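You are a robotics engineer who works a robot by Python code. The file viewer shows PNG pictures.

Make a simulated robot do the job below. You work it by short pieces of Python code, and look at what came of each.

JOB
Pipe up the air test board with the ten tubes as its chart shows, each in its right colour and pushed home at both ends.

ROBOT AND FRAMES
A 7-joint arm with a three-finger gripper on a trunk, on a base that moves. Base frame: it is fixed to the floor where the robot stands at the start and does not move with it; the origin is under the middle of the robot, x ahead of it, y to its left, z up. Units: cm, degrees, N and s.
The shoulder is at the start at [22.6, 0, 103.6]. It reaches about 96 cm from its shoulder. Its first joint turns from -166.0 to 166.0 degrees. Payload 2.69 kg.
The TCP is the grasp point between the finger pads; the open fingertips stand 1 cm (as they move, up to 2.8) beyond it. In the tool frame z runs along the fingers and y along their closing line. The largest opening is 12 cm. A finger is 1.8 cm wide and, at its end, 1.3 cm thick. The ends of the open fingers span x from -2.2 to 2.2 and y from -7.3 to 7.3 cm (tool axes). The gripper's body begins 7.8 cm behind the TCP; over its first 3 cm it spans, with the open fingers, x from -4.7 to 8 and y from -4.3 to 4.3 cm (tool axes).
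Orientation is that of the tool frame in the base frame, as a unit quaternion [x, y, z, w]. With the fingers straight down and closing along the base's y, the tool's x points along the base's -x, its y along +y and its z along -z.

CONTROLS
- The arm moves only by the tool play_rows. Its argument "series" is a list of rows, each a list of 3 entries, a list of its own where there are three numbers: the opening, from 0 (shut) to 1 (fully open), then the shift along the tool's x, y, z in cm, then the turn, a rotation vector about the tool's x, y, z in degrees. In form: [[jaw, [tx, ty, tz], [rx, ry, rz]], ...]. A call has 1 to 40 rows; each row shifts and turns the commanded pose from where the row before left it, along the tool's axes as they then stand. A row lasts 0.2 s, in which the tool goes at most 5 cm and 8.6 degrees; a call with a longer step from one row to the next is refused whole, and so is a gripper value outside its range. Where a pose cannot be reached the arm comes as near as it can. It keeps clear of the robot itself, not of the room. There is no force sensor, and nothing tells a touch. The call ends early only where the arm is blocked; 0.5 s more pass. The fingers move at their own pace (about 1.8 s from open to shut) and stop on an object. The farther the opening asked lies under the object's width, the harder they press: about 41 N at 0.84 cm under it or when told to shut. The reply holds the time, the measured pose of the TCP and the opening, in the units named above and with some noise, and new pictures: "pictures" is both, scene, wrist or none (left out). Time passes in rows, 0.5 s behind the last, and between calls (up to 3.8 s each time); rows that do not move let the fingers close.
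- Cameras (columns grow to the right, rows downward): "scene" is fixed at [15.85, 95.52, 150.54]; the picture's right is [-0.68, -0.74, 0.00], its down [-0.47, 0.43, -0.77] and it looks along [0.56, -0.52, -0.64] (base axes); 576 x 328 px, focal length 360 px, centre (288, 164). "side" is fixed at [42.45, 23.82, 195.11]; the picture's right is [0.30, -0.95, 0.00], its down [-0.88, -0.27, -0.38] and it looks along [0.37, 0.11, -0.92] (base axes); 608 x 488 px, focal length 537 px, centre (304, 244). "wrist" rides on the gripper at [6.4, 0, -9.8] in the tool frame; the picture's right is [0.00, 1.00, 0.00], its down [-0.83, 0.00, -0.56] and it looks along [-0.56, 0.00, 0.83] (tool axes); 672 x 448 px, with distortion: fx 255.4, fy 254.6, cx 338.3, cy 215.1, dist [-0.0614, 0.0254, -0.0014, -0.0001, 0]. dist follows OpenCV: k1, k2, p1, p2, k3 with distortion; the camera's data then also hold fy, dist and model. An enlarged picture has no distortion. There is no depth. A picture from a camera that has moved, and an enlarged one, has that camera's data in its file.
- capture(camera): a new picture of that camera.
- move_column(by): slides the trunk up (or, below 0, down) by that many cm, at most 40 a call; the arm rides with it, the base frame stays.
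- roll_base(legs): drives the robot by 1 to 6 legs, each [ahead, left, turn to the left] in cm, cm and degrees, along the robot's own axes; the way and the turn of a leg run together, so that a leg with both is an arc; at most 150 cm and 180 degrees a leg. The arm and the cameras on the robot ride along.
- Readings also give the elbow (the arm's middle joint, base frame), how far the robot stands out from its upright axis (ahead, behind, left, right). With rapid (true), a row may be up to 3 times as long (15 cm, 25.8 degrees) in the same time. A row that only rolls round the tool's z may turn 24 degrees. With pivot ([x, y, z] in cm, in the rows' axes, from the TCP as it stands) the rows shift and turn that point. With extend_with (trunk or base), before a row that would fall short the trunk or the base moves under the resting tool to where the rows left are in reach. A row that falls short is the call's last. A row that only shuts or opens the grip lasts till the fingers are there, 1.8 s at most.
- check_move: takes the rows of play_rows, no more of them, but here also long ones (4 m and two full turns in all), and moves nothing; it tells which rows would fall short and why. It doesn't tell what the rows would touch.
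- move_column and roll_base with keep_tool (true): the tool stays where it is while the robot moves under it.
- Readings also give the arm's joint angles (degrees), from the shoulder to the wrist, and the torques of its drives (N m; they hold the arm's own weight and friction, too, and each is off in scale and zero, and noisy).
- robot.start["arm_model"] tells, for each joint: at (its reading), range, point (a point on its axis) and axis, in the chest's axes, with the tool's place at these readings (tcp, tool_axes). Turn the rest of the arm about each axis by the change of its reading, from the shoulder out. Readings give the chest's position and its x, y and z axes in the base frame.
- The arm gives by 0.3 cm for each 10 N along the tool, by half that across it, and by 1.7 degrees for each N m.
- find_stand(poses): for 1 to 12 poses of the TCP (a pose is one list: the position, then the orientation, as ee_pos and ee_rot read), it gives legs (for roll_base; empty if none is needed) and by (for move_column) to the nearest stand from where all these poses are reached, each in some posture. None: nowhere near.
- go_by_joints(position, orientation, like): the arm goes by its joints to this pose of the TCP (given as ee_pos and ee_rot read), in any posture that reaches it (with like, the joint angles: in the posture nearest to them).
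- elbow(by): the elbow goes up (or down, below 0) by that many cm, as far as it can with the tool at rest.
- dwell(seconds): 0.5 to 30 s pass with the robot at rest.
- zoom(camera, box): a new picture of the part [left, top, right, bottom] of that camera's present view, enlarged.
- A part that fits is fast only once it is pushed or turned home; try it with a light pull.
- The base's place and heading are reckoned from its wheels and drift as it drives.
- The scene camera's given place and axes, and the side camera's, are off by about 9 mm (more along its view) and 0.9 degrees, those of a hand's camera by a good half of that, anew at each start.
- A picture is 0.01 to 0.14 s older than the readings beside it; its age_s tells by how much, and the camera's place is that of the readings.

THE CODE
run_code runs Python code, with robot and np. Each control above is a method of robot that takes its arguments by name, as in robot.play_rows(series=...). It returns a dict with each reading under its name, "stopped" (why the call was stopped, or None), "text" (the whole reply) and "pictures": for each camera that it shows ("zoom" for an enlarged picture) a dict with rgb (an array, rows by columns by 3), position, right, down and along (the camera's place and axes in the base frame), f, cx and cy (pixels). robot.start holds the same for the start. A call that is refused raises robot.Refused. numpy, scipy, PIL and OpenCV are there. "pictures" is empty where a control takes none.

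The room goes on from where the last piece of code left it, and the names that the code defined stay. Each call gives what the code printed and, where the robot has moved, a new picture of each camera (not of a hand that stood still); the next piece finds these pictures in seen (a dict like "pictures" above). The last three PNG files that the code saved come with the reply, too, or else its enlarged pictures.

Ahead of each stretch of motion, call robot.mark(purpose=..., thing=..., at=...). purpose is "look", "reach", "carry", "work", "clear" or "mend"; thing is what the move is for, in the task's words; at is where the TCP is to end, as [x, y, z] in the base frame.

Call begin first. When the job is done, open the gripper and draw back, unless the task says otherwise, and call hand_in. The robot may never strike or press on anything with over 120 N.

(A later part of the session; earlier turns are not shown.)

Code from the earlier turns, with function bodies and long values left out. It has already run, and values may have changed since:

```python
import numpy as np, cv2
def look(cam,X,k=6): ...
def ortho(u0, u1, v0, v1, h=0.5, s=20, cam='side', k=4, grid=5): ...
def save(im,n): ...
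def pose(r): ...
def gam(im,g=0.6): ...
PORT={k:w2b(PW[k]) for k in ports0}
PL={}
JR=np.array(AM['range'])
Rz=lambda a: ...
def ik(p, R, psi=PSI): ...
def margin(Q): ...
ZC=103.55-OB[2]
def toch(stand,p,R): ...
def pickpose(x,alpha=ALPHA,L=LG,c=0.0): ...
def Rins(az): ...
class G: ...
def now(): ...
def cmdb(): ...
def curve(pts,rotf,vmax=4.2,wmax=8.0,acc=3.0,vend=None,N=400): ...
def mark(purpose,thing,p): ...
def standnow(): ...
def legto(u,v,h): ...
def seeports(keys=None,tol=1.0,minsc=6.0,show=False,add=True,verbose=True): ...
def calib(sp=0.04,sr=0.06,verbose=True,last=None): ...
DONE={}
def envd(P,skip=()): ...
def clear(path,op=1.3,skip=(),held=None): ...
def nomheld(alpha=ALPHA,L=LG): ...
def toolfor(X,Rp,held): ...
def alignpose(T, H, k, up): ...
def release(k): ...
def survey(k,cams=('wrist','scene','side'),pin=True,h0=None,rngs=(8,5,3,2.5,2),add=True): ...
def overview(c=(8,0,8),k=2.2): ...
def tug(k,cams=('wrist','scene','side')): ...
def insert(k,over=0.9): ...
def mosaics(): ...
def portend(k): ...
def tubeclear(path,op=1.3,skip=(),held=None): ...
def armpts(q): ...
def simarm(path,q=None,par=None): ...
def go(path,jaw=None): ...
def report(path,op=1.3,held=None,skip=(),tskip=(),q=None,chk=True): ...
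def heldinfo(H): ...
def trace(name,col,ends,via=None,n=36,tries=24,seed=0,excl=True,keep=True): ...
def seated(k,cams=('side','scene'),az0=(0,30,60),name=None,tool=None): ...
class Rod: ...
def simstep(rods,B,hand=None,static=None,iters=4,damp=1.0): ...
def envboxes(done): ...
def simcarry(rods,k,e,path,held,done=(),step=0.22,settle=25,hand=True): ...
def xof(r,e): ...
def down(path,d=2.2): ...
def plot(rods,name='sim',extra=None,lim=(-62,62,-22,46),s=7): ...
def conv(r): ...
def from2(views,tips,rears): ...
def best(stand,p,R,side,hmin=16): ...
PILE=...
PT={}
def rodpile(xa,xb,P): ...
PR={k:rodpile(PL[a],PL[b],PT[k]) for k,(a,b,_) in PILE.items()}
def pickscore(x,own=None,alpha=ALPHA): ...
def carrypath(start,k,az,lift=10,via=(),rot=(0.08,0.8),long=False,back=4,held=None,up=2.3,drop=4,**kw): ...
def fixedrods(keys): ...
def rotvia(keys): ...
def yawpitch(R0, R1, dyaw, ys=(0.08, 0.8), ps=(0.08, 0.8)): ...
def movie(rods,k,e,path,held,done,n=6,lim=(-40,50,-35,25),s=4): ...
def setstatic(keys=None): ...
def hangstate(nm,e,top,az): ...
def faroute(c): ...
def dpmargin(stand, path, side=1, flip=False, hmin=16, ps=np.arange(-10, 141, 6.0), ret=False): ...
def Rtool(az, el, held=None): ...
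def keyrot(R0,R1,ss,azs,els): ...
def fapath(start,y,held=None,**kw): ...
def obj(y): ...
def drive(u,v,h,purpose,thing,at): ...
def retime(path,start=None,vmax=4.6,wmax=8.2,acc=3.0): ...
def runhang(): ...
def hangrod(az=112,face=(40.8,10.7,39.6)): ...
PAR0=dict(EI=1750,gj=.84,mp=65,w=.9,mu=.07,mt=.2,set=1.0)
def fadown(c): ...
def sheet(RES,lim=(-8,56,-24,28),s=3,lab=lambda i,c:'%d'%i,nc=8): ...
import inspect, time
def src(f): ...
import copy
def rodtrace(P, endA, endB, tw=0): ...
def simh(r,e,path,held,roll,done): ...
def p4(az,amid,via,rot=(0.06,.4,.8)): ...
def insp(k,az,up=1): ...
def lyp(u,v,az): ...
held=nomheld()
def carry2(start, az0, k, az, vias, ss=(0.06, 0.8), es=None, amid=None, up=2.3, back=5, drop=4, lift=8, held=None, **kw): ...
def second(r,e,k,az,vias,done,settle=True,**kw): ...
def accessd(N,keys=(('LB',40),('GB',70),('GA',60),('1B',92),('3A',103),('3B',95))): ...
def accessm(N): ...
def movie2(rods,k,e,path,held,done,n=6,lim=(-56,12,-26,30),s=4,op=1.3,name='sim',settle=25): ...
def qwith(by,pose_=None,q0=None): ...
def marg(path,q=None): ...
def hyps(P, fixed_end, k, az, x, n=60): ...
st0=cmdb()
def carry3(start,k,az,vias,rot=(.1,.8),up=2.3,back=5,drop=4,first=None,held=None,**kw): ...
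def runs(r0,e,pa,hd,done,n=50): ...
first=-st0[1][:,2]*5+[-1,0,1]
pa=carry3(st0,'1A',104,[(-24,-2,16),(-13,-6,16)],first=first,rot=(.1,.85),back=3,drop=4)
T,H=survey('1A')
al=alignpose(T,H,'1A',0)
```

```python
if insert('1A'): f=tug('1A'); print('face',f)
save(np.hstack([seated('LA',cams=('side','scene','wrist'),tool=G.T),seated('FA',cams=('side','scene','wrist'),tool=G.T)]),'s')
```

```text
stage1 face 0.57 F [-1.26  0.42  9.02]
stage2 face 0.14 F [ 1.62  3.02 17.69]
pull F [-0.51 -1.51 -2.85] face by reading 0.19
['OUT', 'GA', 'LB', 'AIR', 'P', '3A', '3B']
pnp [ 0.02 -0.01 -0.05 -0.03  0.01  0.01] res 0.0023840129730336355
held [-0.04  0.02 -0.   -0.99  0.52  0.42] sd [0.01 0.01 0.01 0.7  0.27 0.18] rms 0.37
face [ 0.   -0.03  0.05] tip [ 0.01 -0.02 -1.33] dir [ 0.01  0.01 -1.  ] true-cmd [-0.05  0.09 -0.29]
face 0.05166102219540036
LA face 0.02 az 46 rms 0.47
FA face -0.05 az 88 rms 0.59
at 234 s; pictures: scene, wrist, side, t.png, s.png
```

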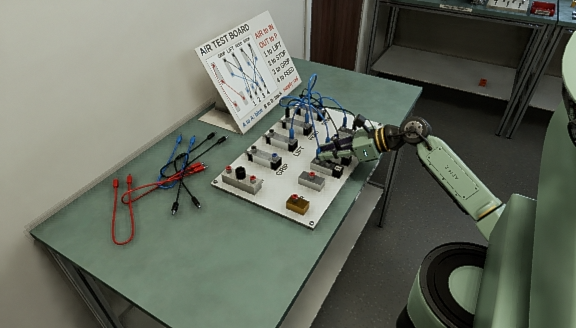

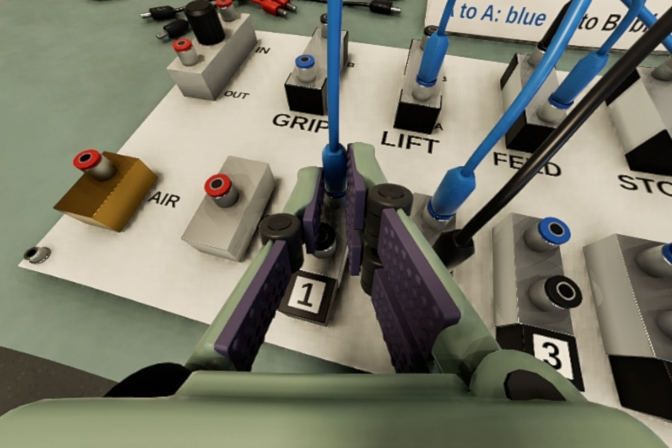

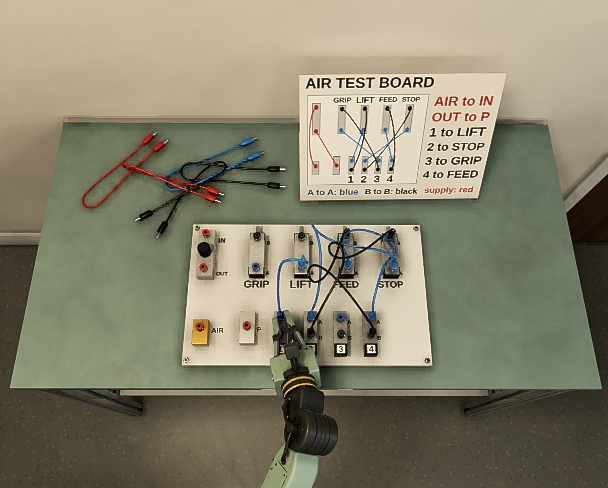

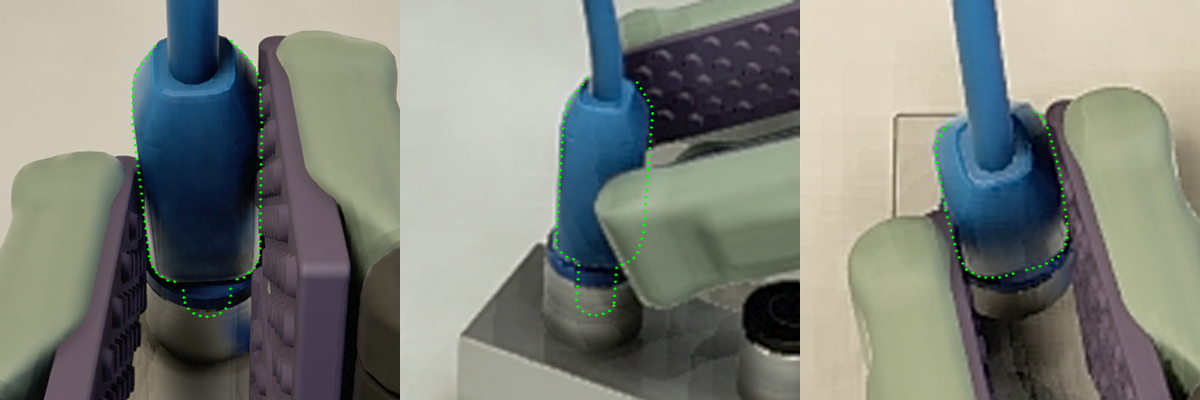

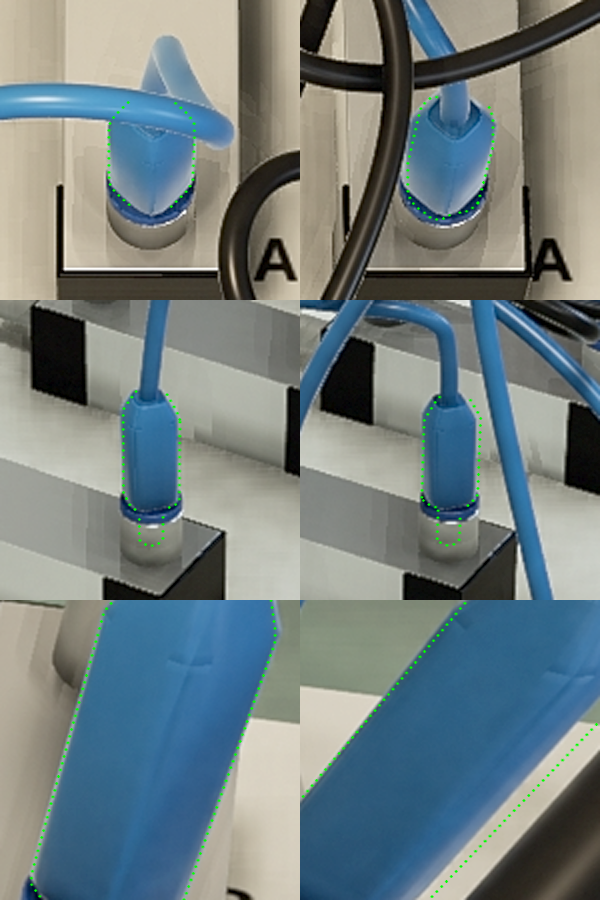

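```python
DONE['1A']='B1b'; mosaics()
P=trace('B1','B',(portend('LA'),portend('1A')),via=[(-1,3,15),(0,-1,22),(0,-4,27),(-3,-4,27),(-4.5,-5,20),(-5.5,-6.5,13)])
setstatic(['B3','K2','K1','B2','B1'])
save(ortho(-56,-2,10,44,s=24),'o'); save(gam(look('scene',np.array([-27,29,1.]),3.2)['rgb'],.75),'o2')
print(PILE); print({k:PL[k].round(1) for k in PL if k[:2] in PT}); print(type(PR))
Rod.par=PAR0; names=list(PR.keys()) if isinstance(PR,dict) else list(PILE.keys()); rods=copy.deepcopy(list(PR.values()) if isinstance(PR,dict) else PR)
B=envboxes(DONE); t0=time.time()
for i in range(40): simstep(rods,B,iters=4)
print(time.time()-t0); plot(rods,extra=list(PT.values()),lim=(-60,4,5,46),s=10)
```

```text
B1 cost [2.73] top [-2.74 -2.68 27.84]
{'K3': ('K3a', 'K3b', [(-32, 22.3, 1.3), (-28.5, 24.6, 2.1), (-25.5, 26.4, 2.2), (-22, 28.7, 2.0), (-19.6, 31, 1.7), (-20, 32.7, 1.1), (-21.6, 32.9, 0.5), (-23.5, 31.6, 0.25), (-26, 29, 0.6), (-27, 27.6, 0.8), (-28, 26, 0.8), (-29.5, 23.3, 0.45), (-31.3, 19.5, 0.45)]), 'K4': ('K4b', 'K4a', [(-14, 27.3, 0.4), (-20, 27.6, 0.25), (-24, 27.7, 0.25), (-27, 27.8, 0.25), (-29.3, 28.5, 0.4), (-30.2, 30.4, 0.8), (-29.3, 32.1, 0.9), (-27, 32.6, 0.85), (-23, 32.2, 0.8), (-19, 31.5, 0.3), (-14, 31.1, 0.4)]), 'B4': ('B4a', 'B4b', [(-20, 35.6, 0.4), (-26, 32.9, 0.25), (-30, 31.2, 0.25), (-33, 29.6, 0.6), (-33.9, 27.5, 0.85), (-33, 25.7, 0.6), (-31, 25.2, 0.3), (-28.3, 25.9, 0.25), (-26, 26.8, 0.5), (-24, 27.9, 0.8), (-19, 30.9, 0.8)]), 'R1': ('R1a', 'R1b', [(-43, 34.3, 0.35), (-48, 28.7, 0.25), (-52, 24, 0.25), (-52.3, 21.6, 0.25), (-50.5, 20.5, 0.25), (-48, 22, 0.25), (-44.5, 27.3, 0.45), (-42, 30.7, 0.8), (-39.5, 33.8, 0.7)]), 'R2': ('R2b', 'R2a', [(-28.3, 25.1, 1.6), (-31, 26.3, 1.9), (-35, 28, 2.6), (-40, 29.8, 3.6), (-43.5, 30.8, 3.3), (-44.3, 31.3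, 1.8), (-43.5, 31, 0.5), (-41.5, 30.4, 0.25), (-37, 29.2, 0.25), (-33.8, 28.5, 0.3), (-30, 27.5, 0.9), (-27.5, 26.8, 1.35), (-25.5, 26.2, 1.2)])}
{'R1a': array([-38.2,  40.3,   0.6,  51.6,   0. ,   0. ]), 'R1b': array([-35.1,  38.1,   0.6,  47. ,   0. ,   0. ]), 'R2a': array([-20.8,  24.3,   0.7, -19. ,   7. ,  12.6]), 'R2b': array([-21.5,  22.4,   0.8, -23. ,  -0.9,   8.9]), 'B4a': array([-13.3,  39.2,   0.7,  28.1,   0. ,   0. ]), 'B4b': array([-11.6,  35.1,   0.6,  27.9,   0. ,   0. ]), 'K4a': array([-6.4, 31. ,  0.7, -0.3,  0. ,  0. ]), 'K4b': array([-6.4, 26.3,  0.7, -7.3,  0. ,  0. ]), 'K3a': array([ -38.5,   17.9,    0.5, -150.9,    4.9,    1.9]), 'K3b': array([ -33.7,   14.1,    0.7, -114.8,    0.1,   23.1])}
<class 'dict'>
2.514812707901001
at 234 s; pictures: o.png, o2.png, sim.png
```

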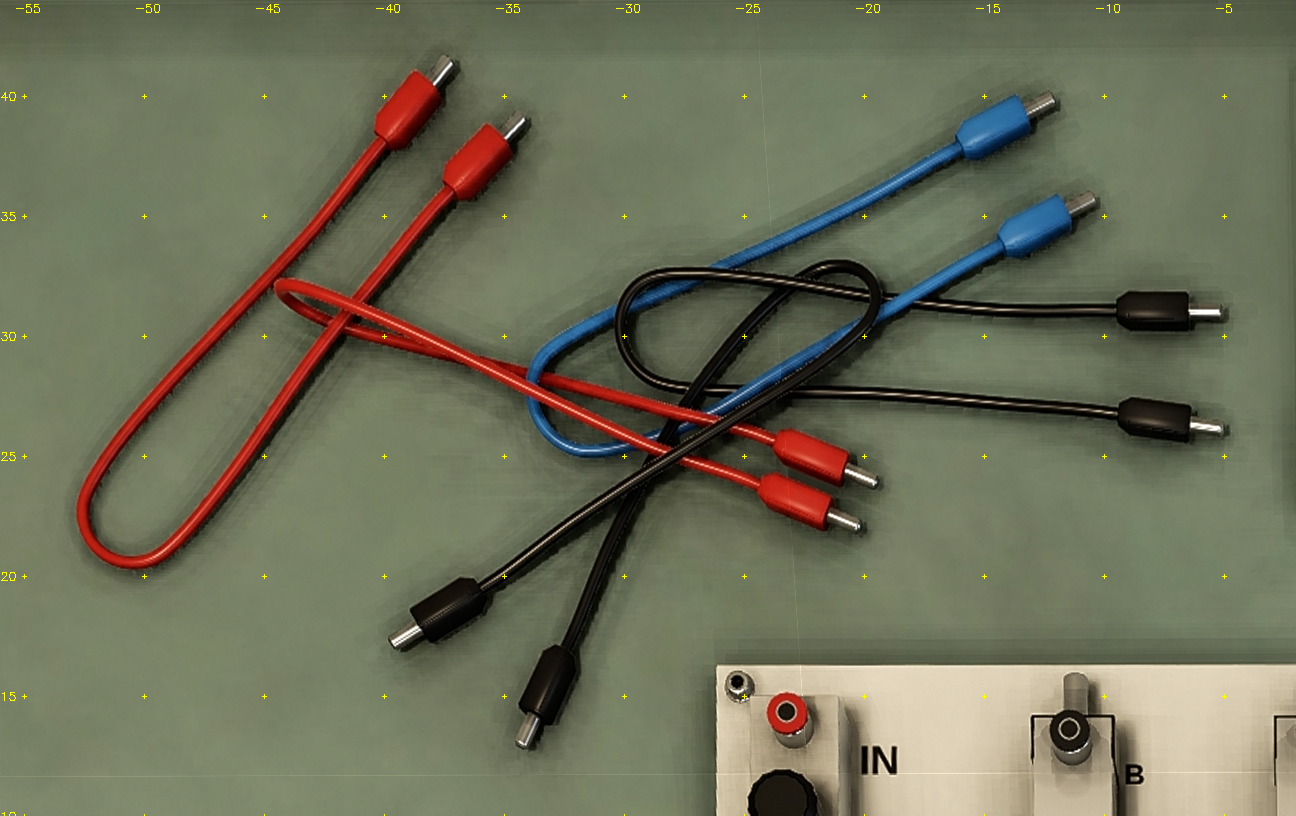

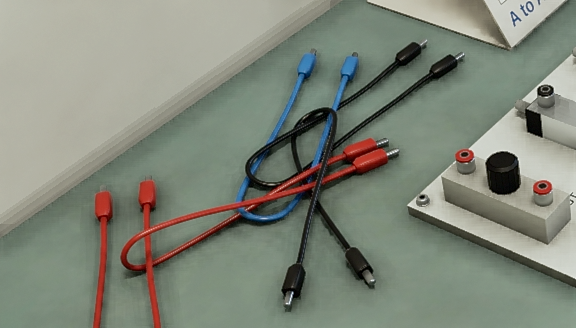

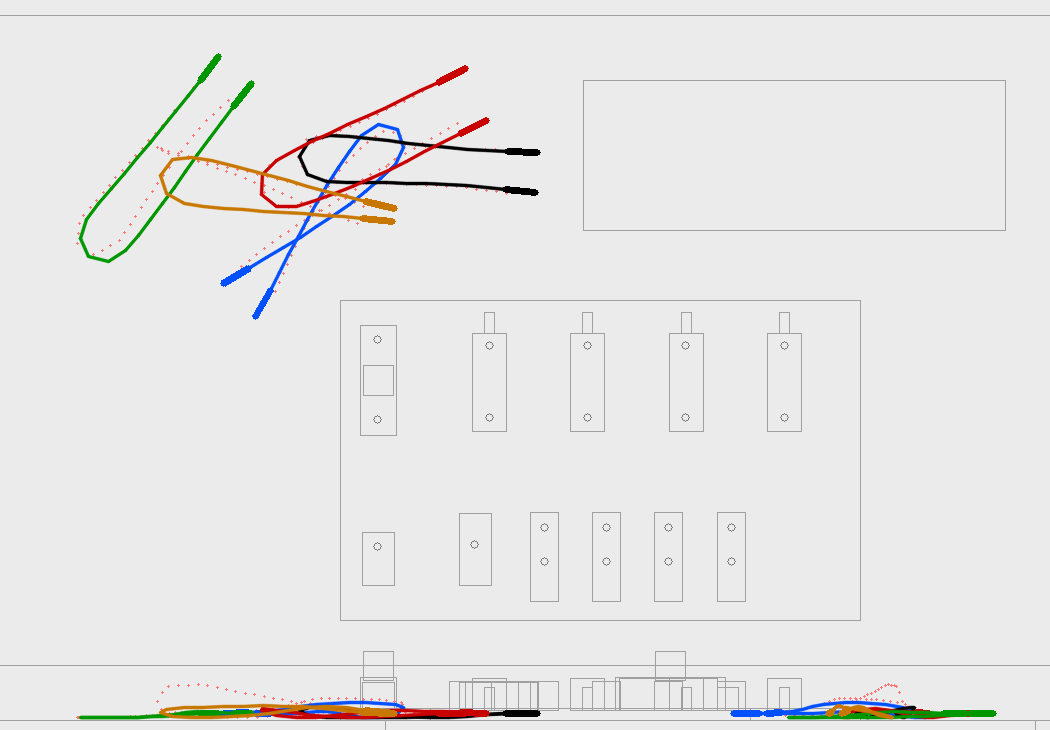

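```python
PILE0=copy.deepcopy(rods); print(names)
xk=xof(PILE0[0],'a'); print(xk); stk=pickpose(PL['K3a'])
def heldof(r,e,pose_): X,Rp=r.plug(e); return (pose_[1].T@(X-pose_[0]),pose_[1].T@Rp)
stk=pickpose(xk); hdk=heldof(PILE0[0],'a',stk)
rows=[]; t0=time.time(); KP={}
for nm,vias in [('up',[(-30,24,40),(-22,28,58),(-18,22,50),(-14,10,24)]),('ne',[(-22,28,26),(-8,32,52),(-8,22,52),(-12,10,24)])]:
    pa=carry2(stk,xk[3]+180,'LB',35,vias,ss=(.3,.9),es=(.05,.45),lift=10); rs=copy.deepcopy(PILE0)
    rows.append(movie2(rs,0,'a',[stk]+down(pa),hdk,DONE,n=6,lim=(-58,8,-4,46),name=None)); KP[nm]=rs
    print(nm,len(pa),max(p[2] for p,R in pa).round(0),[(names[i],xof(r,'a')[:4].round(0),xof(r,'b')[:4].round(0)) for i,r in enumerate(rs)],time.time()-t0)
save(np.vstack(rows),'sim')
```

```text
['K3', 'K4', 'B4', 'R1', 'R2']
[ -37.68   17.65    0.63 -149.23    1.88    3.38]
up 40 54.0 [('K3', array([ -1.,  11.,   6., -84.]), array([ -17.,   19.,    1., -167.])), ('K4', array([-8., 28.,  1., -5.]), array([-7., 29.,  1., -4.])), ('B4', array([-13.,  38.,   1.,  24.]), array([-11.,  32.,   1.,  17.])), ('R1', array([-38.,  40.,   1.,  64.]), array([-34.,  39.,   1.,  64.])), ('R2', array([-20.,  19.,   1., -19.]), array([-19.,  22.,   1., -22.]))] 24.263169050216675
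ne 40 51.0 [('K3', array([-1., 11.,  6.,  1.]), array([-7., 26.,  1., 63.])), ('K4', array([-6., 28.,  1., -9.]), array([-6., 30.,  1., -8.])), ('B4', array([-11.,  38.,   1.,  21.]), array([-9., 32.,  1., 14.])), ('R1', array([-38.,  41.,   1.,  66.]), array([-34.,  39.,   1.,  65.])), ('R2', array([-18.,  23.,   1., -12.]), array([-17.,  26.,   1., -15.]))] 52.906811237335205
at 234 s; pictures: sim.png
```

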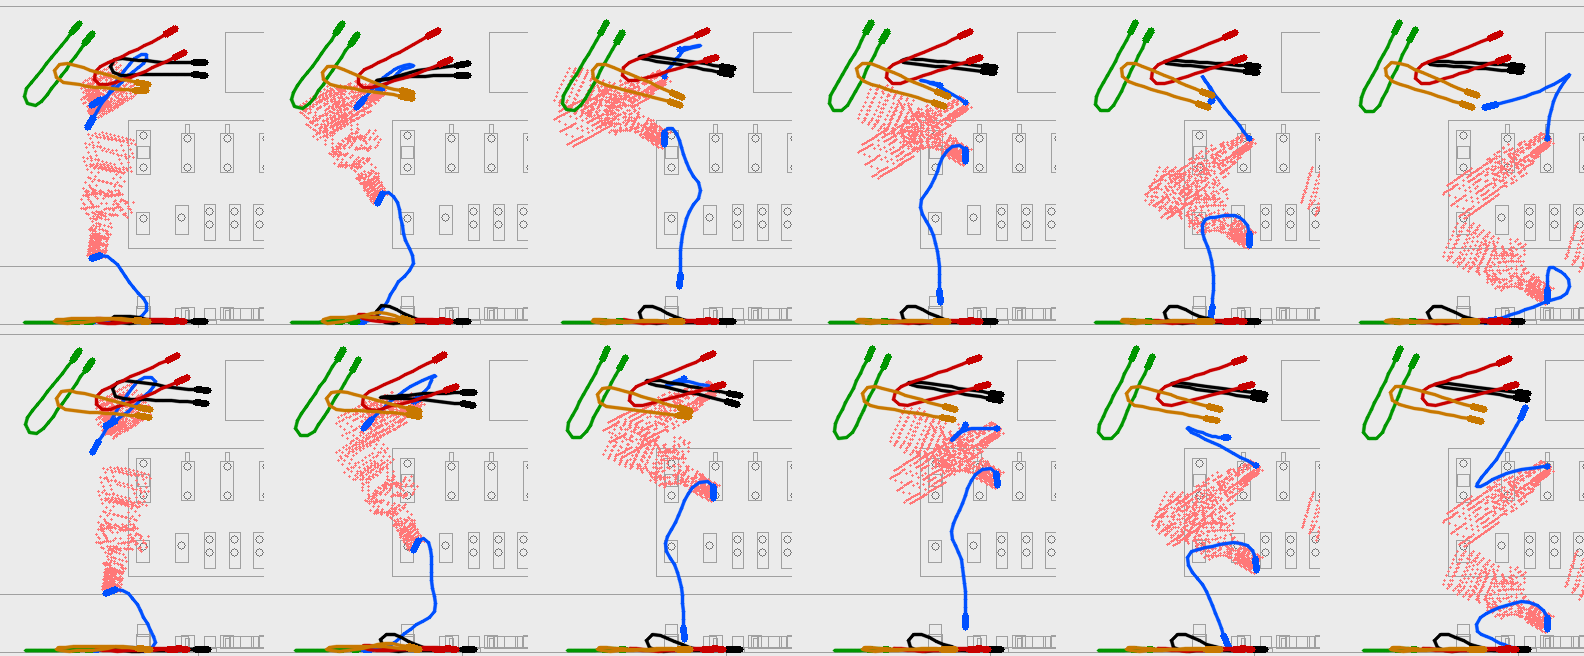

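```python
xk=PL['K3a']; stk=pickpose(xk)
PK1=carry2(stk,xk[3]+180,'LB',40,[(-30,24,36),(-24,26,60),(-34,12,48),(-30,8,28),(-14,6,18)],ss=(.1,.5),es=(.03,.35),lift=10)
PK3=carry2(lyp(-33,14,-10),-10,'1B',98,[(-24,2,22),(-12,-14,20)])
P4=carry2(lyp(-6.4,26.3,173),173,'GB',90,[(-4,22,24),(-4,14,26)])
P5=carry2(lyp(-13.3,39.2,208),208,'GA',90,[(-10,34,26),(-8,12,26)])
P6=carry2(lyp(-30,25,-40),-40,'3A',103,[(-20,5,28),(0,-14,26)])
def jinfo(st,pa):
    m,Q=dpmargin(np.array(st,float),pa[::2]+[pa[-1]],ret=True); return (round(m),None if Q is None else round(Q[:,0].max()))
for sh in [(-46,-36),(-42,-36),(-46,-38),(-42,-34),(-38,-36)]:
    for h in (70,):
        st=(sh[0]-22.6*np.cos(np.radians(h)),sh[1]-22.6*np.sin(np.radians(h)),h,0); print(np.round(st),[jinfo(st,pa) for pa in (PK1,PK3,P4,P5,P6)])
```

```text
[-54. -57.  70.   0.] [(0, 82), (9, 133), (-99, None), (-99, None), (10, 118)]
[-50. -57.  70.   0.] [(-2, 79), (3, 136), (-3, 99), (-99, None), (9, 122)]
[-54. -59.  70.   0.] [(2, 79), (10, 130), (-99, None), (-99, None), (10, 115)]
[-50. -55.  70.   0.] [(-3, 82), (2, 140), (13, 103), (-99, None), (9, 125)]
[-46. -57.  70.   0.] [(-5, 74), (-2, 140), (13, 99), (-99, None), (9, 125)]
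at 234 s; pictures: none, as the robot has not moved
```

```python
def keypath(start,pts,ss,azs,els,R1=None,**kw):
    p,R=start; R1=Rtool(azs[-1],els[-1]) if R1 is None else R1
    return curve([p,*[np.array(v,float) for v in pts]],keyrot(R,R1,ss,azs,els),**{**dict(vmax=3.6,wmax=7.9),**kw})
st=standnow(); a0=xk[3]+180; LIFTS={}
for nm,pts,azs,els in [('a',[stk[0]+[0,0,8],(-32,22,26),(-27,23,49)],[a0,a0,50,65],[118,118,55,28]),('b',[stk[0]+[0,0,6],(-26,24,20),(-22,22,48)],[a0,a0,55,75],[118,118,50,20]),('c',[stk[0]+[0,0,8],(-36,18,26),(-32,18,50)],[a0,a0,45,55],[118,118,55,28]),('d',[stk[0]+[0,0,5],(-22,25,14),(-14,24,30),(-20,20,48)],[a0,a0,55,75],[118,118,40,20])]:
    pa=keypath(stk,pts,[0,.04,.45,.85],azs,els); LIFTS[nm]=pa; m,Q=dpmargin(st,pa,ret=True)
    print(nm,len(pa),round(m),None if Q is None else (np.minimum(Q-JR[:,0],JR[:,1]-Q).min(0).round(0),Q[:,3].min().round(0)))
```

```text
a 22 -99 None
b 24 -99 None
c 22 -99 None
d 25 -99 None
at 234 s; pictures: none, as the robot has not moved
```

```python
def descend(top,az0,el0,k,az,pts,held=None,back=5,drop=4,ss=(0,.3,.9),**kw):
    gp,gR=toolfor(PORT[k]+[0,0,2.3],Rins(az),held or nomheld()); a=Rz(az)[:,0]
    return keypath(top,[*pts,gp-a*back+[0,0,drop],gp+[0,0,1],gp],ss,[az0,az0,az],[el0,28,28],R1=gR,**kw)
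DS_=descend(LIFTS['a'][-1],65,28,'LB',40,[(-35,10,42),(-28,6,26)])
for sh in [(-48,-40),(-44,-40),(-40,-40),(-48,-37),(-44,-37),(-40,-37),(-44,-42)]:
    for h in (75,):
        s_=(sh[0]-22.6*np.cos(np.radians(h)),sh[1]-22.6*np.sin(np.radians(h)),h,0); print(sh,np.round(s_),[jinfo(s_,pa) for pa in (*LIFTS.values(),DS_,PK3)])
s_=np.array([-50,-61,75,0.])
for nm,pa in LIFTS.items():
    m,Q=dpmargin(s_,pa,ret=True); 
    if Q is not None: mm=np.minimum(Q-JR[:,0],JR[:,1]-Q); print(nm,mm.min(0).round(0),mm.argmin(0),Q[:,3].min().round(0))
```

```text
(-48, -40) [-54. -62.  75.   0.] [(15, 46), (16, 60), (9, 43), (17, 65), (14, 84), (14, 129)]
(-44, -40) [-50. -62.  75.   0.] [(15, 44), (16, 57), (8, 40), (17, 62), (11, 81), (9, 133)]
(-40, -40) [-46. -62.  75.   0.] [(13, 39), (16, 53), (5, 34), (18, 59), (9, 77), (4, 137)]
(-48, -37) [-54. -59.  75.   0.] [(15, 52), (16, 64), (9, 49), (18, 69), (10, 91), (13, 134)]
(-44, -37) [-50. -59.  75.   0.] [(14, 47), (16, 61), (6, 43), (18, 67), (7, 88), (7, 138)]
(-40, -37) [-46. -59.  75.   0.] [(12, 42), (15, 57), (4, 39), (17, 63), (5, 83), (1, 141)]
(-44, -42) [-50. -64.  75.   0.] [(15, 39), (17, 54), (8, 38), (18, 59), (15, 77), (11, 130)]
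a [119.  14.  45.  48.  36.  14.  89.] [16 18  0 15 20  7  7] 62.0
b [104.  16.  45.  42.  41.  16.  94.] [19 15  0 17 17  7  7] 60.0
c [123.   8.  45.  44.  37.   8.  81.] [16 19  0 15 20 20 10] 62.0
d [99. 18. 45. 44. 37. 18. 95.] [19 17  0 17 15  4  0] 59.0
at 234 s; pictures: none, as the robot has not moved
```

```python
rows=[]; t0=time.time(); xm=xof(PILE0[0],'a'); dlt=xm[:3]-xk[:3]
for par in (PAR0,{**PAR0,'mu':.2,'mt':.3}):
  ims=[]
  for nm,pa in LIFTS.items():
    Rod.par=par; rs=copy.deepcopy(PILE0); pp=[(p+dlt*max(0,1-i/6),R) for i,(p,R) in enumerate([stk]+pa)]
    simcarry(rs,0,'a',pp,heldof(rs[0],'a',pp[0]),DONE,settle=15); KP[nm]=rs
    print(nm,'free plug',xof(rs[0],'b')[:3].round(0),[(names[i],xof(r,'a')[:4].round(0).tolist(),xof(r,'b')[:4].round(0).tolist()) for i,r in enumerate(rs) if i in (1,2,4)],round(time.time()-t0))
    im=plot(rs,None,lim=(-58,4,10,46),s=6); ims.append(im[:,:62*6])
  rows.append(np.hstack(ims))
Rod.par=PAR0; save(np.vstack(rows),'sim')
```

```text
a free plug [-28.  33.  11.] [('K4', [-9.0, 28.0, 1.0, -11.0], [-8.0, 29.0, 1.0, -8.0]), ('B4', [-14.0, 38.0, 1.0, 21.0], [-12.0, 32.0, 1.0, 15.0]), ('R2', [-21.0, 21.0, 1.0, -13.0], [-20.0, 23.0, 1.0, -21.0])] 10
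b free plug [-27.  20.  10.] [('K4', [-8.0, 28.0, 1.0, -2.0], [-8.0, 30.0, 1.0, -2.0]), ('B4', [-13.0, 38.0, 1.0, 26.0], [-11.0, 32.0, 1.0, 19.0]), ('R2', [-20.0, 21.0, 1.0, -11.0], [-20.0, 23.0, 1.0, -19.0])] 24
c free plug [-31.  28.  12.] [('K4', [-10.0, 28.0, 1.0, -2.0], [-10.0, 29.0, 1.0, -1.0]), ('B4', [-15.0, 37.0, 1.0, 26.0], [-13.0, 31.0, 1.0, 20.0]), ('R2', [-21.0, 18.0, 1.0, -16.0], [-21.0, 20.0, 1.0, -24.0])] 36
d free plug [-25.  18.  10.] [('K4', [-6.0, 28.0, 1.0, -2.0], [-6.0, 30.0, 1.0, -2.0]), ('B4', [-13.0, 40.0, 1.0, 33.0], [-9.0, 32.0, 1.0, 19.0]), ('R2', [-18.0, 21.0, 1.0, -11.0], [-18.0, 23.0, 1.0, -18.0])] 49
a free plug [-28.  33.  11.] [('K4', [-9.0, 27.0, 1.0, -15.0], [-8.0, 30.0, 1.0, -6.0]), ('B4', [-14.0, 39.0, 1.0, 22.0], [-11.0, 32.0, 1.0, 15.0]), ('R2', [-20.0, 21.0, 1.0, -11.0], [-20.0, 23.0, 1.0, -20.0])] 61
b free plug [-27.  20.  10.] [('K4', [-8.0, 27.0, 1.0, -2.0], [-8.0, 30.0, 1.0, 4.0]), ('B4', [-14.0, 39.0, 1.0, 29.0], [-11.0, 32.0, 1.0, 22.0]), ('R2', [-20.0, 21.0, 1.0, -8.0], [-20.0, 23.0, 1.0, -16.0])] 75
c free plug [-30.  28.  12.] [('K4', [-9.0, 27.0, 1.0, -9.0], [-9.0, 30.0, 1.0, 4.0]), ('B4', [-14.0, 38.0, 1.0, 29.0], [-12.0, 32.0, 1.0, 21.0]), ('R2', [-20.0, 20.0, 1.0, -11.0], [-20.0, 21.0, 1.0, -20.0])] 86
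d free plug [-25.  18.  10.] [('K4', [-7.0, 27.0, 1.0, -0.0], [-7.0, 30.0, 1.0, 5.0]), ('B4', [-14.0, 39.0, 1.0, 34.0], [-10.0, 32.0, 1.0, 23.0]), ('R2', [-19.0, 21.0, 1.0, -8.0], [-19.0, 22.0, 1.0, -16.0])] 100
at 234 s; pictures: sim.png
```

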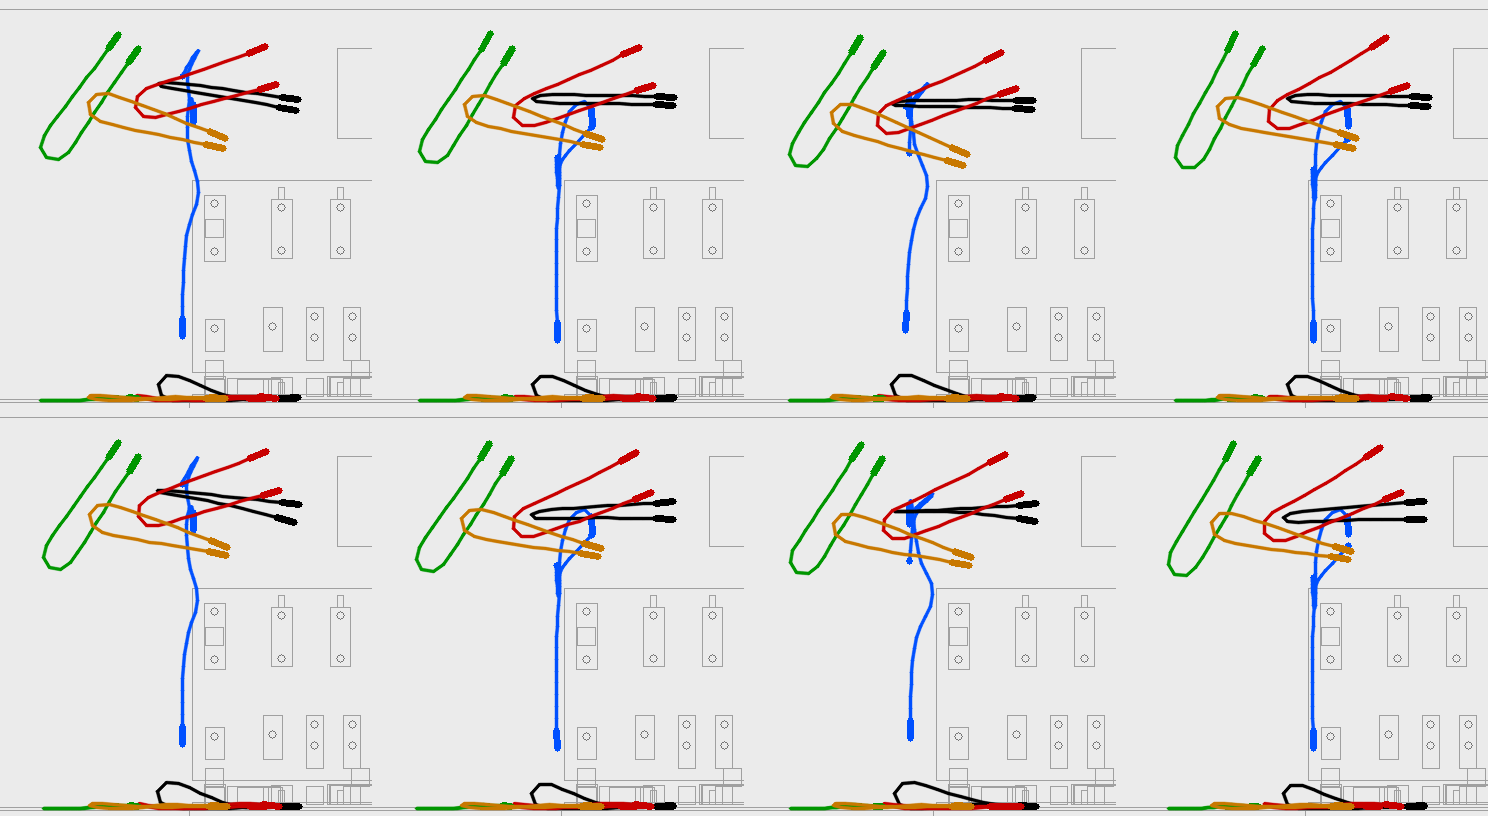

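```python
STK=np.array([-57.6,-60,62,0]); L2={}
for nm,pts,azs,els,ss in [('e',[stk[0]+[0,0,5],(-28,26,12),(-16,38,22),(-20,33,44)],[a0,a0,50,65],[118,118,45,20],[0,.04,.4,.8]),('f',[stk[0]+[0,0,5],(-30,30,14),(-24,40,26),(-24,34,44)],[a0,a0,60,72],[118,118,40,20],[0,.04,.4,.8]),('g',[stk[0]+[0,0,5],(-28,22,10),(-10,30,18),(-12,28,44)],[a0,a0,45,60],[118,118,45,20],[0,.04,.4,.8]),('h',[stk[0]+[0,0,4],(-32,23,8),(-20,32,12),(-18,34,30),(-22,28,44)],[a0,a0,40,60],[118,118,60,20],[0,.04,.4,.8])]:
    pa=keypath(stk,pts,ss,azs,els); L2[nm]=pa; print(nm,len(pa),jinfo(STK,pa),min(clear(pa[2:],1.3,held=held)))
rows=[]
for par in (PAR0,{**PAR0,'mu':.2,'mt':.3}):
  ims=[]
  for nm,pa in L2.items():
    Rod.par=par; rs=copy.deepcopy(PILE0); pp=[(p+dlt*max(0,1-i/6),R) for i,(p,R) in enumerate([stk]+pa)]
    simcarry(rs,0,'a',pp,heldof(rs[0],'a',pp[0]),DONE,settle=15); KP[nm]=rs
    print(nm,'free plug',xof(rs[0],'b')[:3].round(0),[(names[i],xof(r,'a')[:4].round(0).tolist(),xof(r,'b')[:4].round(0).tolist()) for i,r in enumerate(rs) if i in (1,2,4)],round(time.time()-t0))
    im=plot(rs,None,lim=(-58,4,10,46),s=6); ims.append(im[:,:62*6])
  rows.append(np.hstack(ims))
Rod.par=PAR0; save(np.vstack(rows),'sim')
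```

```text
e 25 (18, 30) (3.96, 'table')
f 25 (18, 27) (3.85, 'table')
g 25 (18, 41) (3.98, 'table')
h 24 (18, 31) (3.7, 'table')
e free plug [-25.  32.   6.] [('K4', [-7.0, 28.0, 1.0, -18.0], [-6.0, 31.0, 1.0, -11.0]), ('B4', [-13.0, 43.0, 1.0, 28.0], [-10.0, 33.0, 1.0, 10.0]), ('R2', [-18.0, 26.0, 1.0, -6.0], [-18.0, 27.0, 1.0, -15.0])] 135
f free plug [-29.  32.   6.] [('K4', [-8.0, 28.0, 1.0, -16.0], [-7.0, 31.0, 1.0, -11.0]), ('B4', [-13.0, 41.0, 1.0, 21.0], [-11.0, 33.0, 1.0, 11.0]), ('R2', [-20.0, 26.0, 1.0, -7.0], [-19.0, 27.0, 1.0, -16.0])] 145
g free plug [-18.  27.   6.] [('K4', [-5.0, 27.0, 1.0, -13.0], [-4.0, 30.0, 1.0, -8.0]), ('B4', [-13.0, 43.0, 1.0, 36.0], [-8.0, 33.0, 1.0, 13.0]), ('R2', [-17.0, 23.0, 1.0, -9.0], [-17.0, 25.0, 1.0, -17.0])] 154
h free plug [-28.  28.   6.] [('K4', [-6.0, 28.0, 1.0, -16.0], [-5.0, 30.0, 1.0, -13.0]), ('B4', [-13.0, 45.0, 0.0, 27.0], [-9.0, 33.0, 1.0, 8.0]), ('R2', [-18.0, 28.0, 1.0, -5.0], [-17.0, 29.0, 1.0, -13.0])] 167
e free plug [-25.  32.   6.] [('K4', [-7.0, 27.0, 1.0, -16.0], [-6.0, 31.0, 1.0, -6.0]), ('B4', [-13.0, 41.0, 1.0, 25.0], [-10.0, 33.0, 1.0, 14.0]), ('R2', [-19.0, 23.0, 1.0, -7.0], [-19.0, 25.0, 1.0, -16.0])] 179
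f free plug [-30.  32.   6.] [('K4', [-8.0, 27.0, 1.0, -18.0], [-7.0, 31.0, 1.0, -7.0]), ('B4', [-13.0, 40.0, 1.0, 20.0], [-11.0, 33.0, 1.0, 11.0]), ('R2', [-20.0, 24.0, 1.0, -8.0], [-20.0, 25.0, 1.0, -16.0])] 191
g free plug [-18.  27.   6.] [('K4', [-6.0, 27.0, 1.0, -10.0], [-5.0, 31.0, 1.0, -1.0]), ('B4', [-13.0, 41.0, 1.0, 35.0], [-9.0, 33.0, 1.0, 18.0]), ('R2', [-18.0, 22.0, 1.0, -5.0], [-17.0, 23.0, 1.0, -13.0])] 203
h free plug [-28.  29.   6.] [('K4', [-7.0, 27.0, 1.0, -10.0], [-6.0, 31.0, 1.0, 1.0]), ('B4', [-14.0, 41.0, 1.0, 32.0], [-10.0, 32.0, 1.0, 18.0]), ('R2', [-19.0, 23.0, 1.0, -6.0], [-19.0, 25.0, 1.0, -9.0])] 214
at 234 s; pictures: sim.png
```

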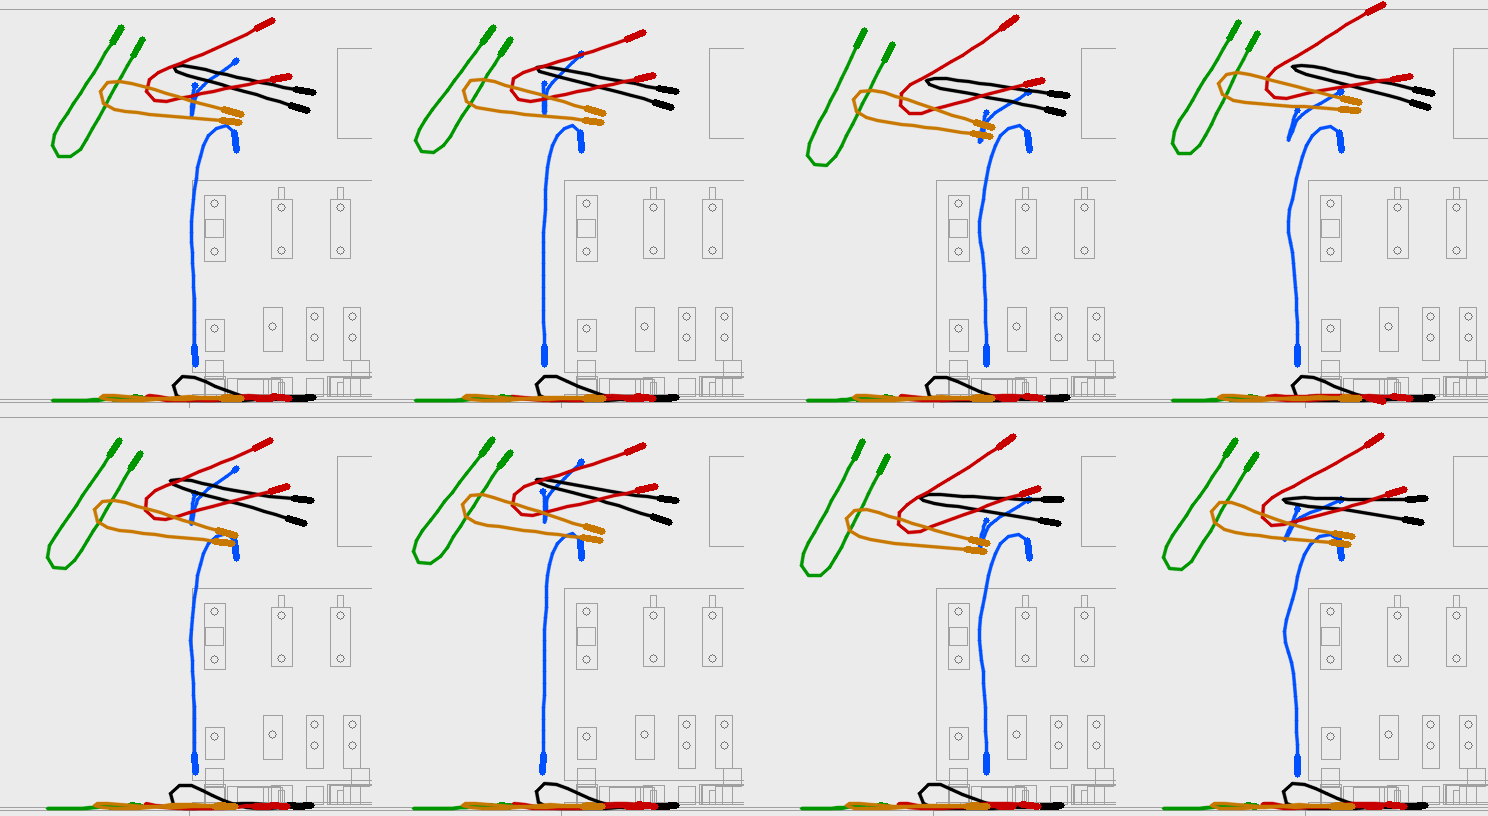

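```python
p,R=cmdb(); mid=np.array([-33,6,19.]); Rm=Rtool(45,80)
path=curve([p,p-R[:,2]*4+[0,0,.5],p-R[:,2]*8+[-3,0,5],(-22,-6,20),mid],keyrot(R,Rm,[0,.12,.55,1],[104,104,85,45],[28,28,55,80]))
for by in (0,15,22):
    q=qwith(by) if by else None; print(by); qe=marg(path,q)
qe=report(path,2.7,q=qwith(18))
Q,ps,E=ik(*toch(STK,*pickpose(xk)),np.arange(10,131,15.)); sel=(Q[:,1]>0)&(Q[:,5]>0)
for q,s,e in zip(Q[sel],ps[sel],E[sel]): print('  ',s,q.round(0),'m',margin(q[None]).round(0),'eh',round(e[2]+ZC))
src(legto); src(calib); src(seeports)
```

```text
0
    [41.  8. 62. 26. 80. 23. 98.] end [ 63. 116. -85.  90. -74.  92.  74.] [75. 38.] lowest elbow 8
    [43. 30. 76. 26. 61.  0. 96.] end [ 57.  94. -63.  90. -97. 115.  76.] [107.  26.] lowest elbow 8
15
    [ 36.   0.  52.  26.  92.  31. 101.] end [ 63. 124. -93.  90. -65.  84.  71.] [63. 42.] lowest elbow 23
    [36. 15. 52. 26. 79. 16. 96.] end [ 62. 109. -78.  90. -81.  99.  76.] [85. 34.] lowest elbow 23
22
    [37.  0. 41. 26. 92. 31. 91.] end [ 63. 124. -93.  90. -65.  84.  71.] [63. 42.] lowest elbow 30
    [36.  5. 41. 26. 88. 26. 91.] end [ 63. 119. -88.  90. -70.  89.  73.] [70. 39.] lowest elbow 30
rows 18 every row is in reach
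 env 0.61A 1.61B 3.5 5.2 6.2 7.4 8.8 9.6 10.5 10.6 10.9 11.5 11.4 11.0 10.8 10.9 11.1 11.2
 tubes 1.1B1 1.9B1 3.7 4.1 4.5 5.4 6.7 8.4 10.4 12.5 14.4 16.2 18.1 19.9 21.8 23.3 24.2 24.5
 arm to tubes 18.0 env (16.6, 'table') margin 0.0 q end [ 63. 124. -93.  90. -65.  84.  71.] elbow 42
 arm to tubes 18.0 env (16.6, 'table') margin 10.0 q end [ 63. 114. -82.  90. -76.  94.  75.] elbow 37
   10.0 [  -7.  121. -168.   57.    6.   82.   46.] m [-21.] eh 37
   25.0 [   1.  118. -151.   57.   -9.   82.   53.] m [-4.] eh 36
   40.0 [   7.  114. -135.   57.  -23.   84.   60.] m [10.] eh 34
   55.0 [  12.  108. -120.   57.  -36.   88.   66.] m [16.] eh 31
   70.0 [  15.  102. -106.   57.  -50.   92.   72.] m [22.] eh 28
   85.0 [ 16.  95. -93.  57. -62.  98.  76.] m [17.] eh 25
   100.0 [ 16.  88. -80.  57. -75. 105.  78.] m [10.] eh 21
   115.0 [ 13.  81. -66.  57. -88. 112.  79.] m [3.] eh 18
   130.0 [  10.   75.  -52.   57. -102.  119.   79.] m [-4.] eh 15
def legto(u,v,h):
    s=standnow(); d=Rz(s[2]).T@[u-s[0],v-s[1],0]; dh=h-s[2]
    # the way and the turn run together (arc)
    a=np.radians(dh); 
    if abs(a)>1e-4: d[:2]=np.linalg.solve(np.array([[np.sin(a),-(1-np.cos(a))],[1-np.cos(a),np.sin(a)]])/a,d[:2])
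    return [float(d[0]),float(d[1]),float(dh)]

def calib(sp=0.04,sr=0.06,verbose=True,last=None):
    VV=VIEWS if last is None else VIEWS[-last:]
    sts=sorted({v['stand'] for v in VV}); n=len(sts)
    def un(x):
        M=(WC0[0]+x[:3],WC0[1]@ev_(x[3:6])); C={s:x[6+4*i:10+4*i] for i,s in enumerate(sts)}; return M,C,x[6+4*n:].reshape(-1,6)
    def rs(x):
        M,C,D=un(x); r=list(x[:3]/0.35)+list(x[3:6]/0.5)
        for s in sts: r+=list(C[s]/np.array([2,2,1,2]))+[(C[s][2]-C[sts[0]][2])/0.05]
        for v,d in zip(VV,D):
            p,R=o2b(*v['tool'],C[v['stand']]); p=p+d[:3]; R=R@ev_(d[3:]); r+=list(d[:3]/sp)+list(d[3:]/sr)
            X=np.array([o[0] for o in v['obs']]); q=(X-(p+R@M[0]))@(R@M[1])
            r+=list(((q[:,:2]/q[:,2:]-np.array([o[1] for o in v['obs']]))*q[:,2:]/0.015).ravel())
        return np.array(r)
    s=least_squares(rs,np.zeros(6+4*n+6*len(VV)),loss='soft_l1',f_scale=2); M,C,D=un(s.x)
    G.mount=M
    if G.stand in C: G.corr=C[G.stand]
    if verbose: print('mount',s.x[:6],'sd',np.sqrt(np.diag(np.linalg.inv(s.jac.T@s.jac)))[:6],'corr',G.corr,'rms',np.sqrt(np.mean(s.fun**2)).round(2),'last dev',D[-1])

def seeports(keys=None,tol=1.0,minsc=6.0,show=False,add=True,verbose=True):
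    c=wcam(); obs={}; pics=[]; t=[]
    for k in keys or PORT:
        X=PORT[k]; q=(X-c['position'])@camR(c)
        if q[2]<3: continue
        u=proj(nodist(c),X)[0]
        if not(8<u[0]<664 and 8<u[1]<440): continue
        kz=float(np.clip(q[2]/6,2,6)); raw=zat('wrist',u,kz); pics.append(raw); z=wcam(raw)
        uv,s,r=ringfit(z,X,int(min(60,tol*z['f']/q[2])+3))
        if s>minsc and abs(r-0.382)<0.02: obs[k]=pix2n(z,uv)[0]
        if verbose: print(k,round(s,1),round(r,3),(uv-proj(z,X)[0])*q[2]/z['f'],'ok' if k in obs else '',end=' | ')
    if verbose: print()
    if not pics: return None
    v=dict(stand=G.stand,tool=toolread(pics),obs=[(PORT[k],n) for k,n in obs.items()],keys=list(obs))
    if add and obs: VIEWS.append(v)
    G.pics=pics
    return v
at 234 s; pictures: scene, wrist, side
```

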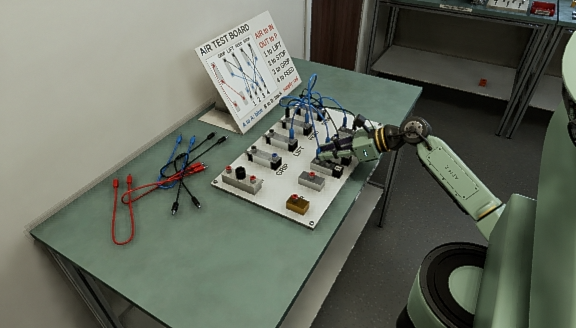

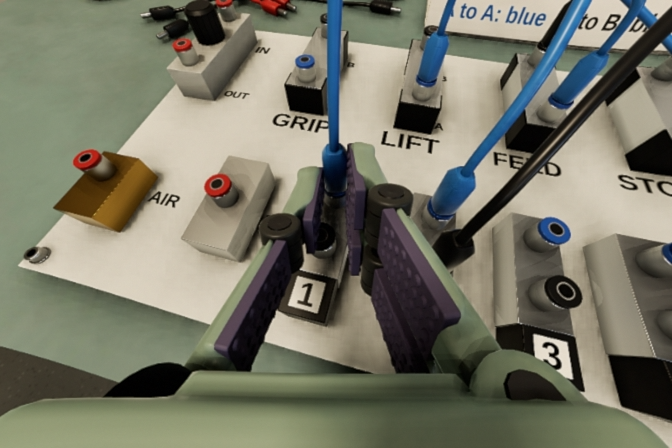

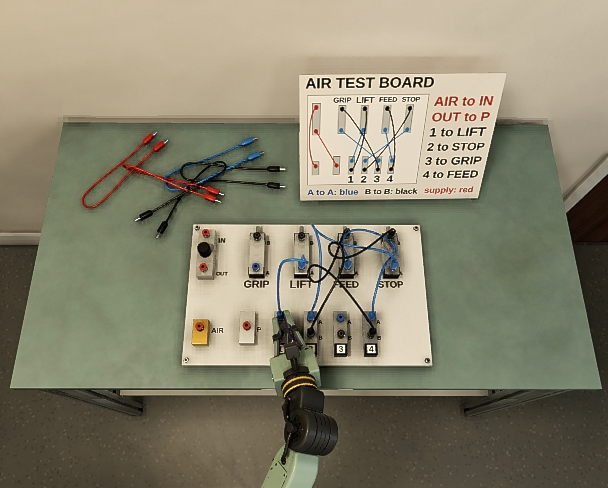

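```python
mid=np.array([-33,5,18.]); Rm=Rtool(50,66)
path=curve([p,p-R[:,2]*4+[0,0,.5],p-R[:,2]*8+[-3,0,5],(-22,-6,19),mid],keyrot(R,Rm,[0,.12,.55,1],[104,104,85,50],[28,28,48,66]))
qe=report(path,2.7); marg(path)
def drive(u,v,h,purpose,thing,at,keep=False,tol=2.0):
    mark(purpose,thing,at); r=robot.roll_base(legs=[legto(u,v,h)],**({'keep_tool':True} if keep else {})); G.last=r; G.cmd=pose(r); G.stand+=1; G.tau0=np.array(r['joint torques'])
    if r['stopped']: print(r['text'])
    print('stand',standnow(),'tcp',now()[0],'q',np.round(r['joint angles']),'t',r['t'])
    v=seeports(tol=tol,keys=[k for k in PORT if k not in DONE],verbose=False); print(v and v['keys'])
    if v and v['obs']: calib(last=14); print('stand',standnow())
if min(envd(armpts(q))[0]-5 for par in (np.array([0.3,0.3,0.3,0,-9.]),G.par) for q in simarm(path,None,par))>5:
    release('1A'); G.thing='black tube, plug for LIFT B'; mark('reach',G.thing,mid); go(path)
    drive(-57.6,-60,62,'reach',G.thing,mid,keep=True)
```

```text
rows 17 every row is in reach
 env 0.61A 1.51B 3.3 5.1 6.0 7.2 8.6 9.2 9.9 9.9 10.3 10.7 10.6 10.5 10.6 10.8 10.8
 tubes 1.1B1 1.9B1 3.6 4.1 4.4 5.5 7.0 8.9 11.0 13.3 15.4 17.6 19.7 21.8 23.6 24.6 25.0
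 arm to tubes 18.0 env (16.6, 'table') margin 10.0 q end [ 69. 114. -81. 106. -88.  87.  79.] elbow 37
 arm to tubes 18.0 env (16.6, 'table') margin 0.0 q end [  60.   88.  -61.  106. -111.  115.   75.] elbow 22
    [41. 10. 66. 22. 71. 28. 93.] end [ 69. 114. -81. 106. -88.  87.  79.] [75. 37.] lowest elbow 8
    [43. 36. 76. 22. 52.  0. 97.] end [  60.   88.  -61.  106. -111.  115.   75.] [111.  22.] lowest elbow 8
t 238.7 tcp [-33.19   5.26  18.  ] err [-0.19  0.26 -0.  ] [-0.12  0.16  0.09] open 2.68 q [ 67. 106. -76. 105. -94.  95.  79.] tau [ 0.4  14.13  7.89 -0.52 -0.82 -0.06 -0.18] stop None
swivel, elbow h [85. 33.]
stand [-57.24 -60.05  62.44  -0.11] tcp [-33.44   5.15  17.97] q [ 48. 110. -72. 119. -88.  94.  86.] t 243.2
['IN', 'OUT', 'GA', 'AIR', 'P']
mount [-0.03  0.19  0.08 -0.88 -0.19 -0.12] sd [0.03 0.03 0.03 0.03 0.03 0.05] corr [-1.52  0.06 -0.13  0.74] rms 0.56 last dev [-0.    0.   -0.01  0.02 -0.    0.01]
stand [-57.49 -59.92  62.34  -0.09]
at 243 s; pictures: scene, wrist, side, 1183_zoom.png, 1184_zoom.png, 1185_zoom.png
```

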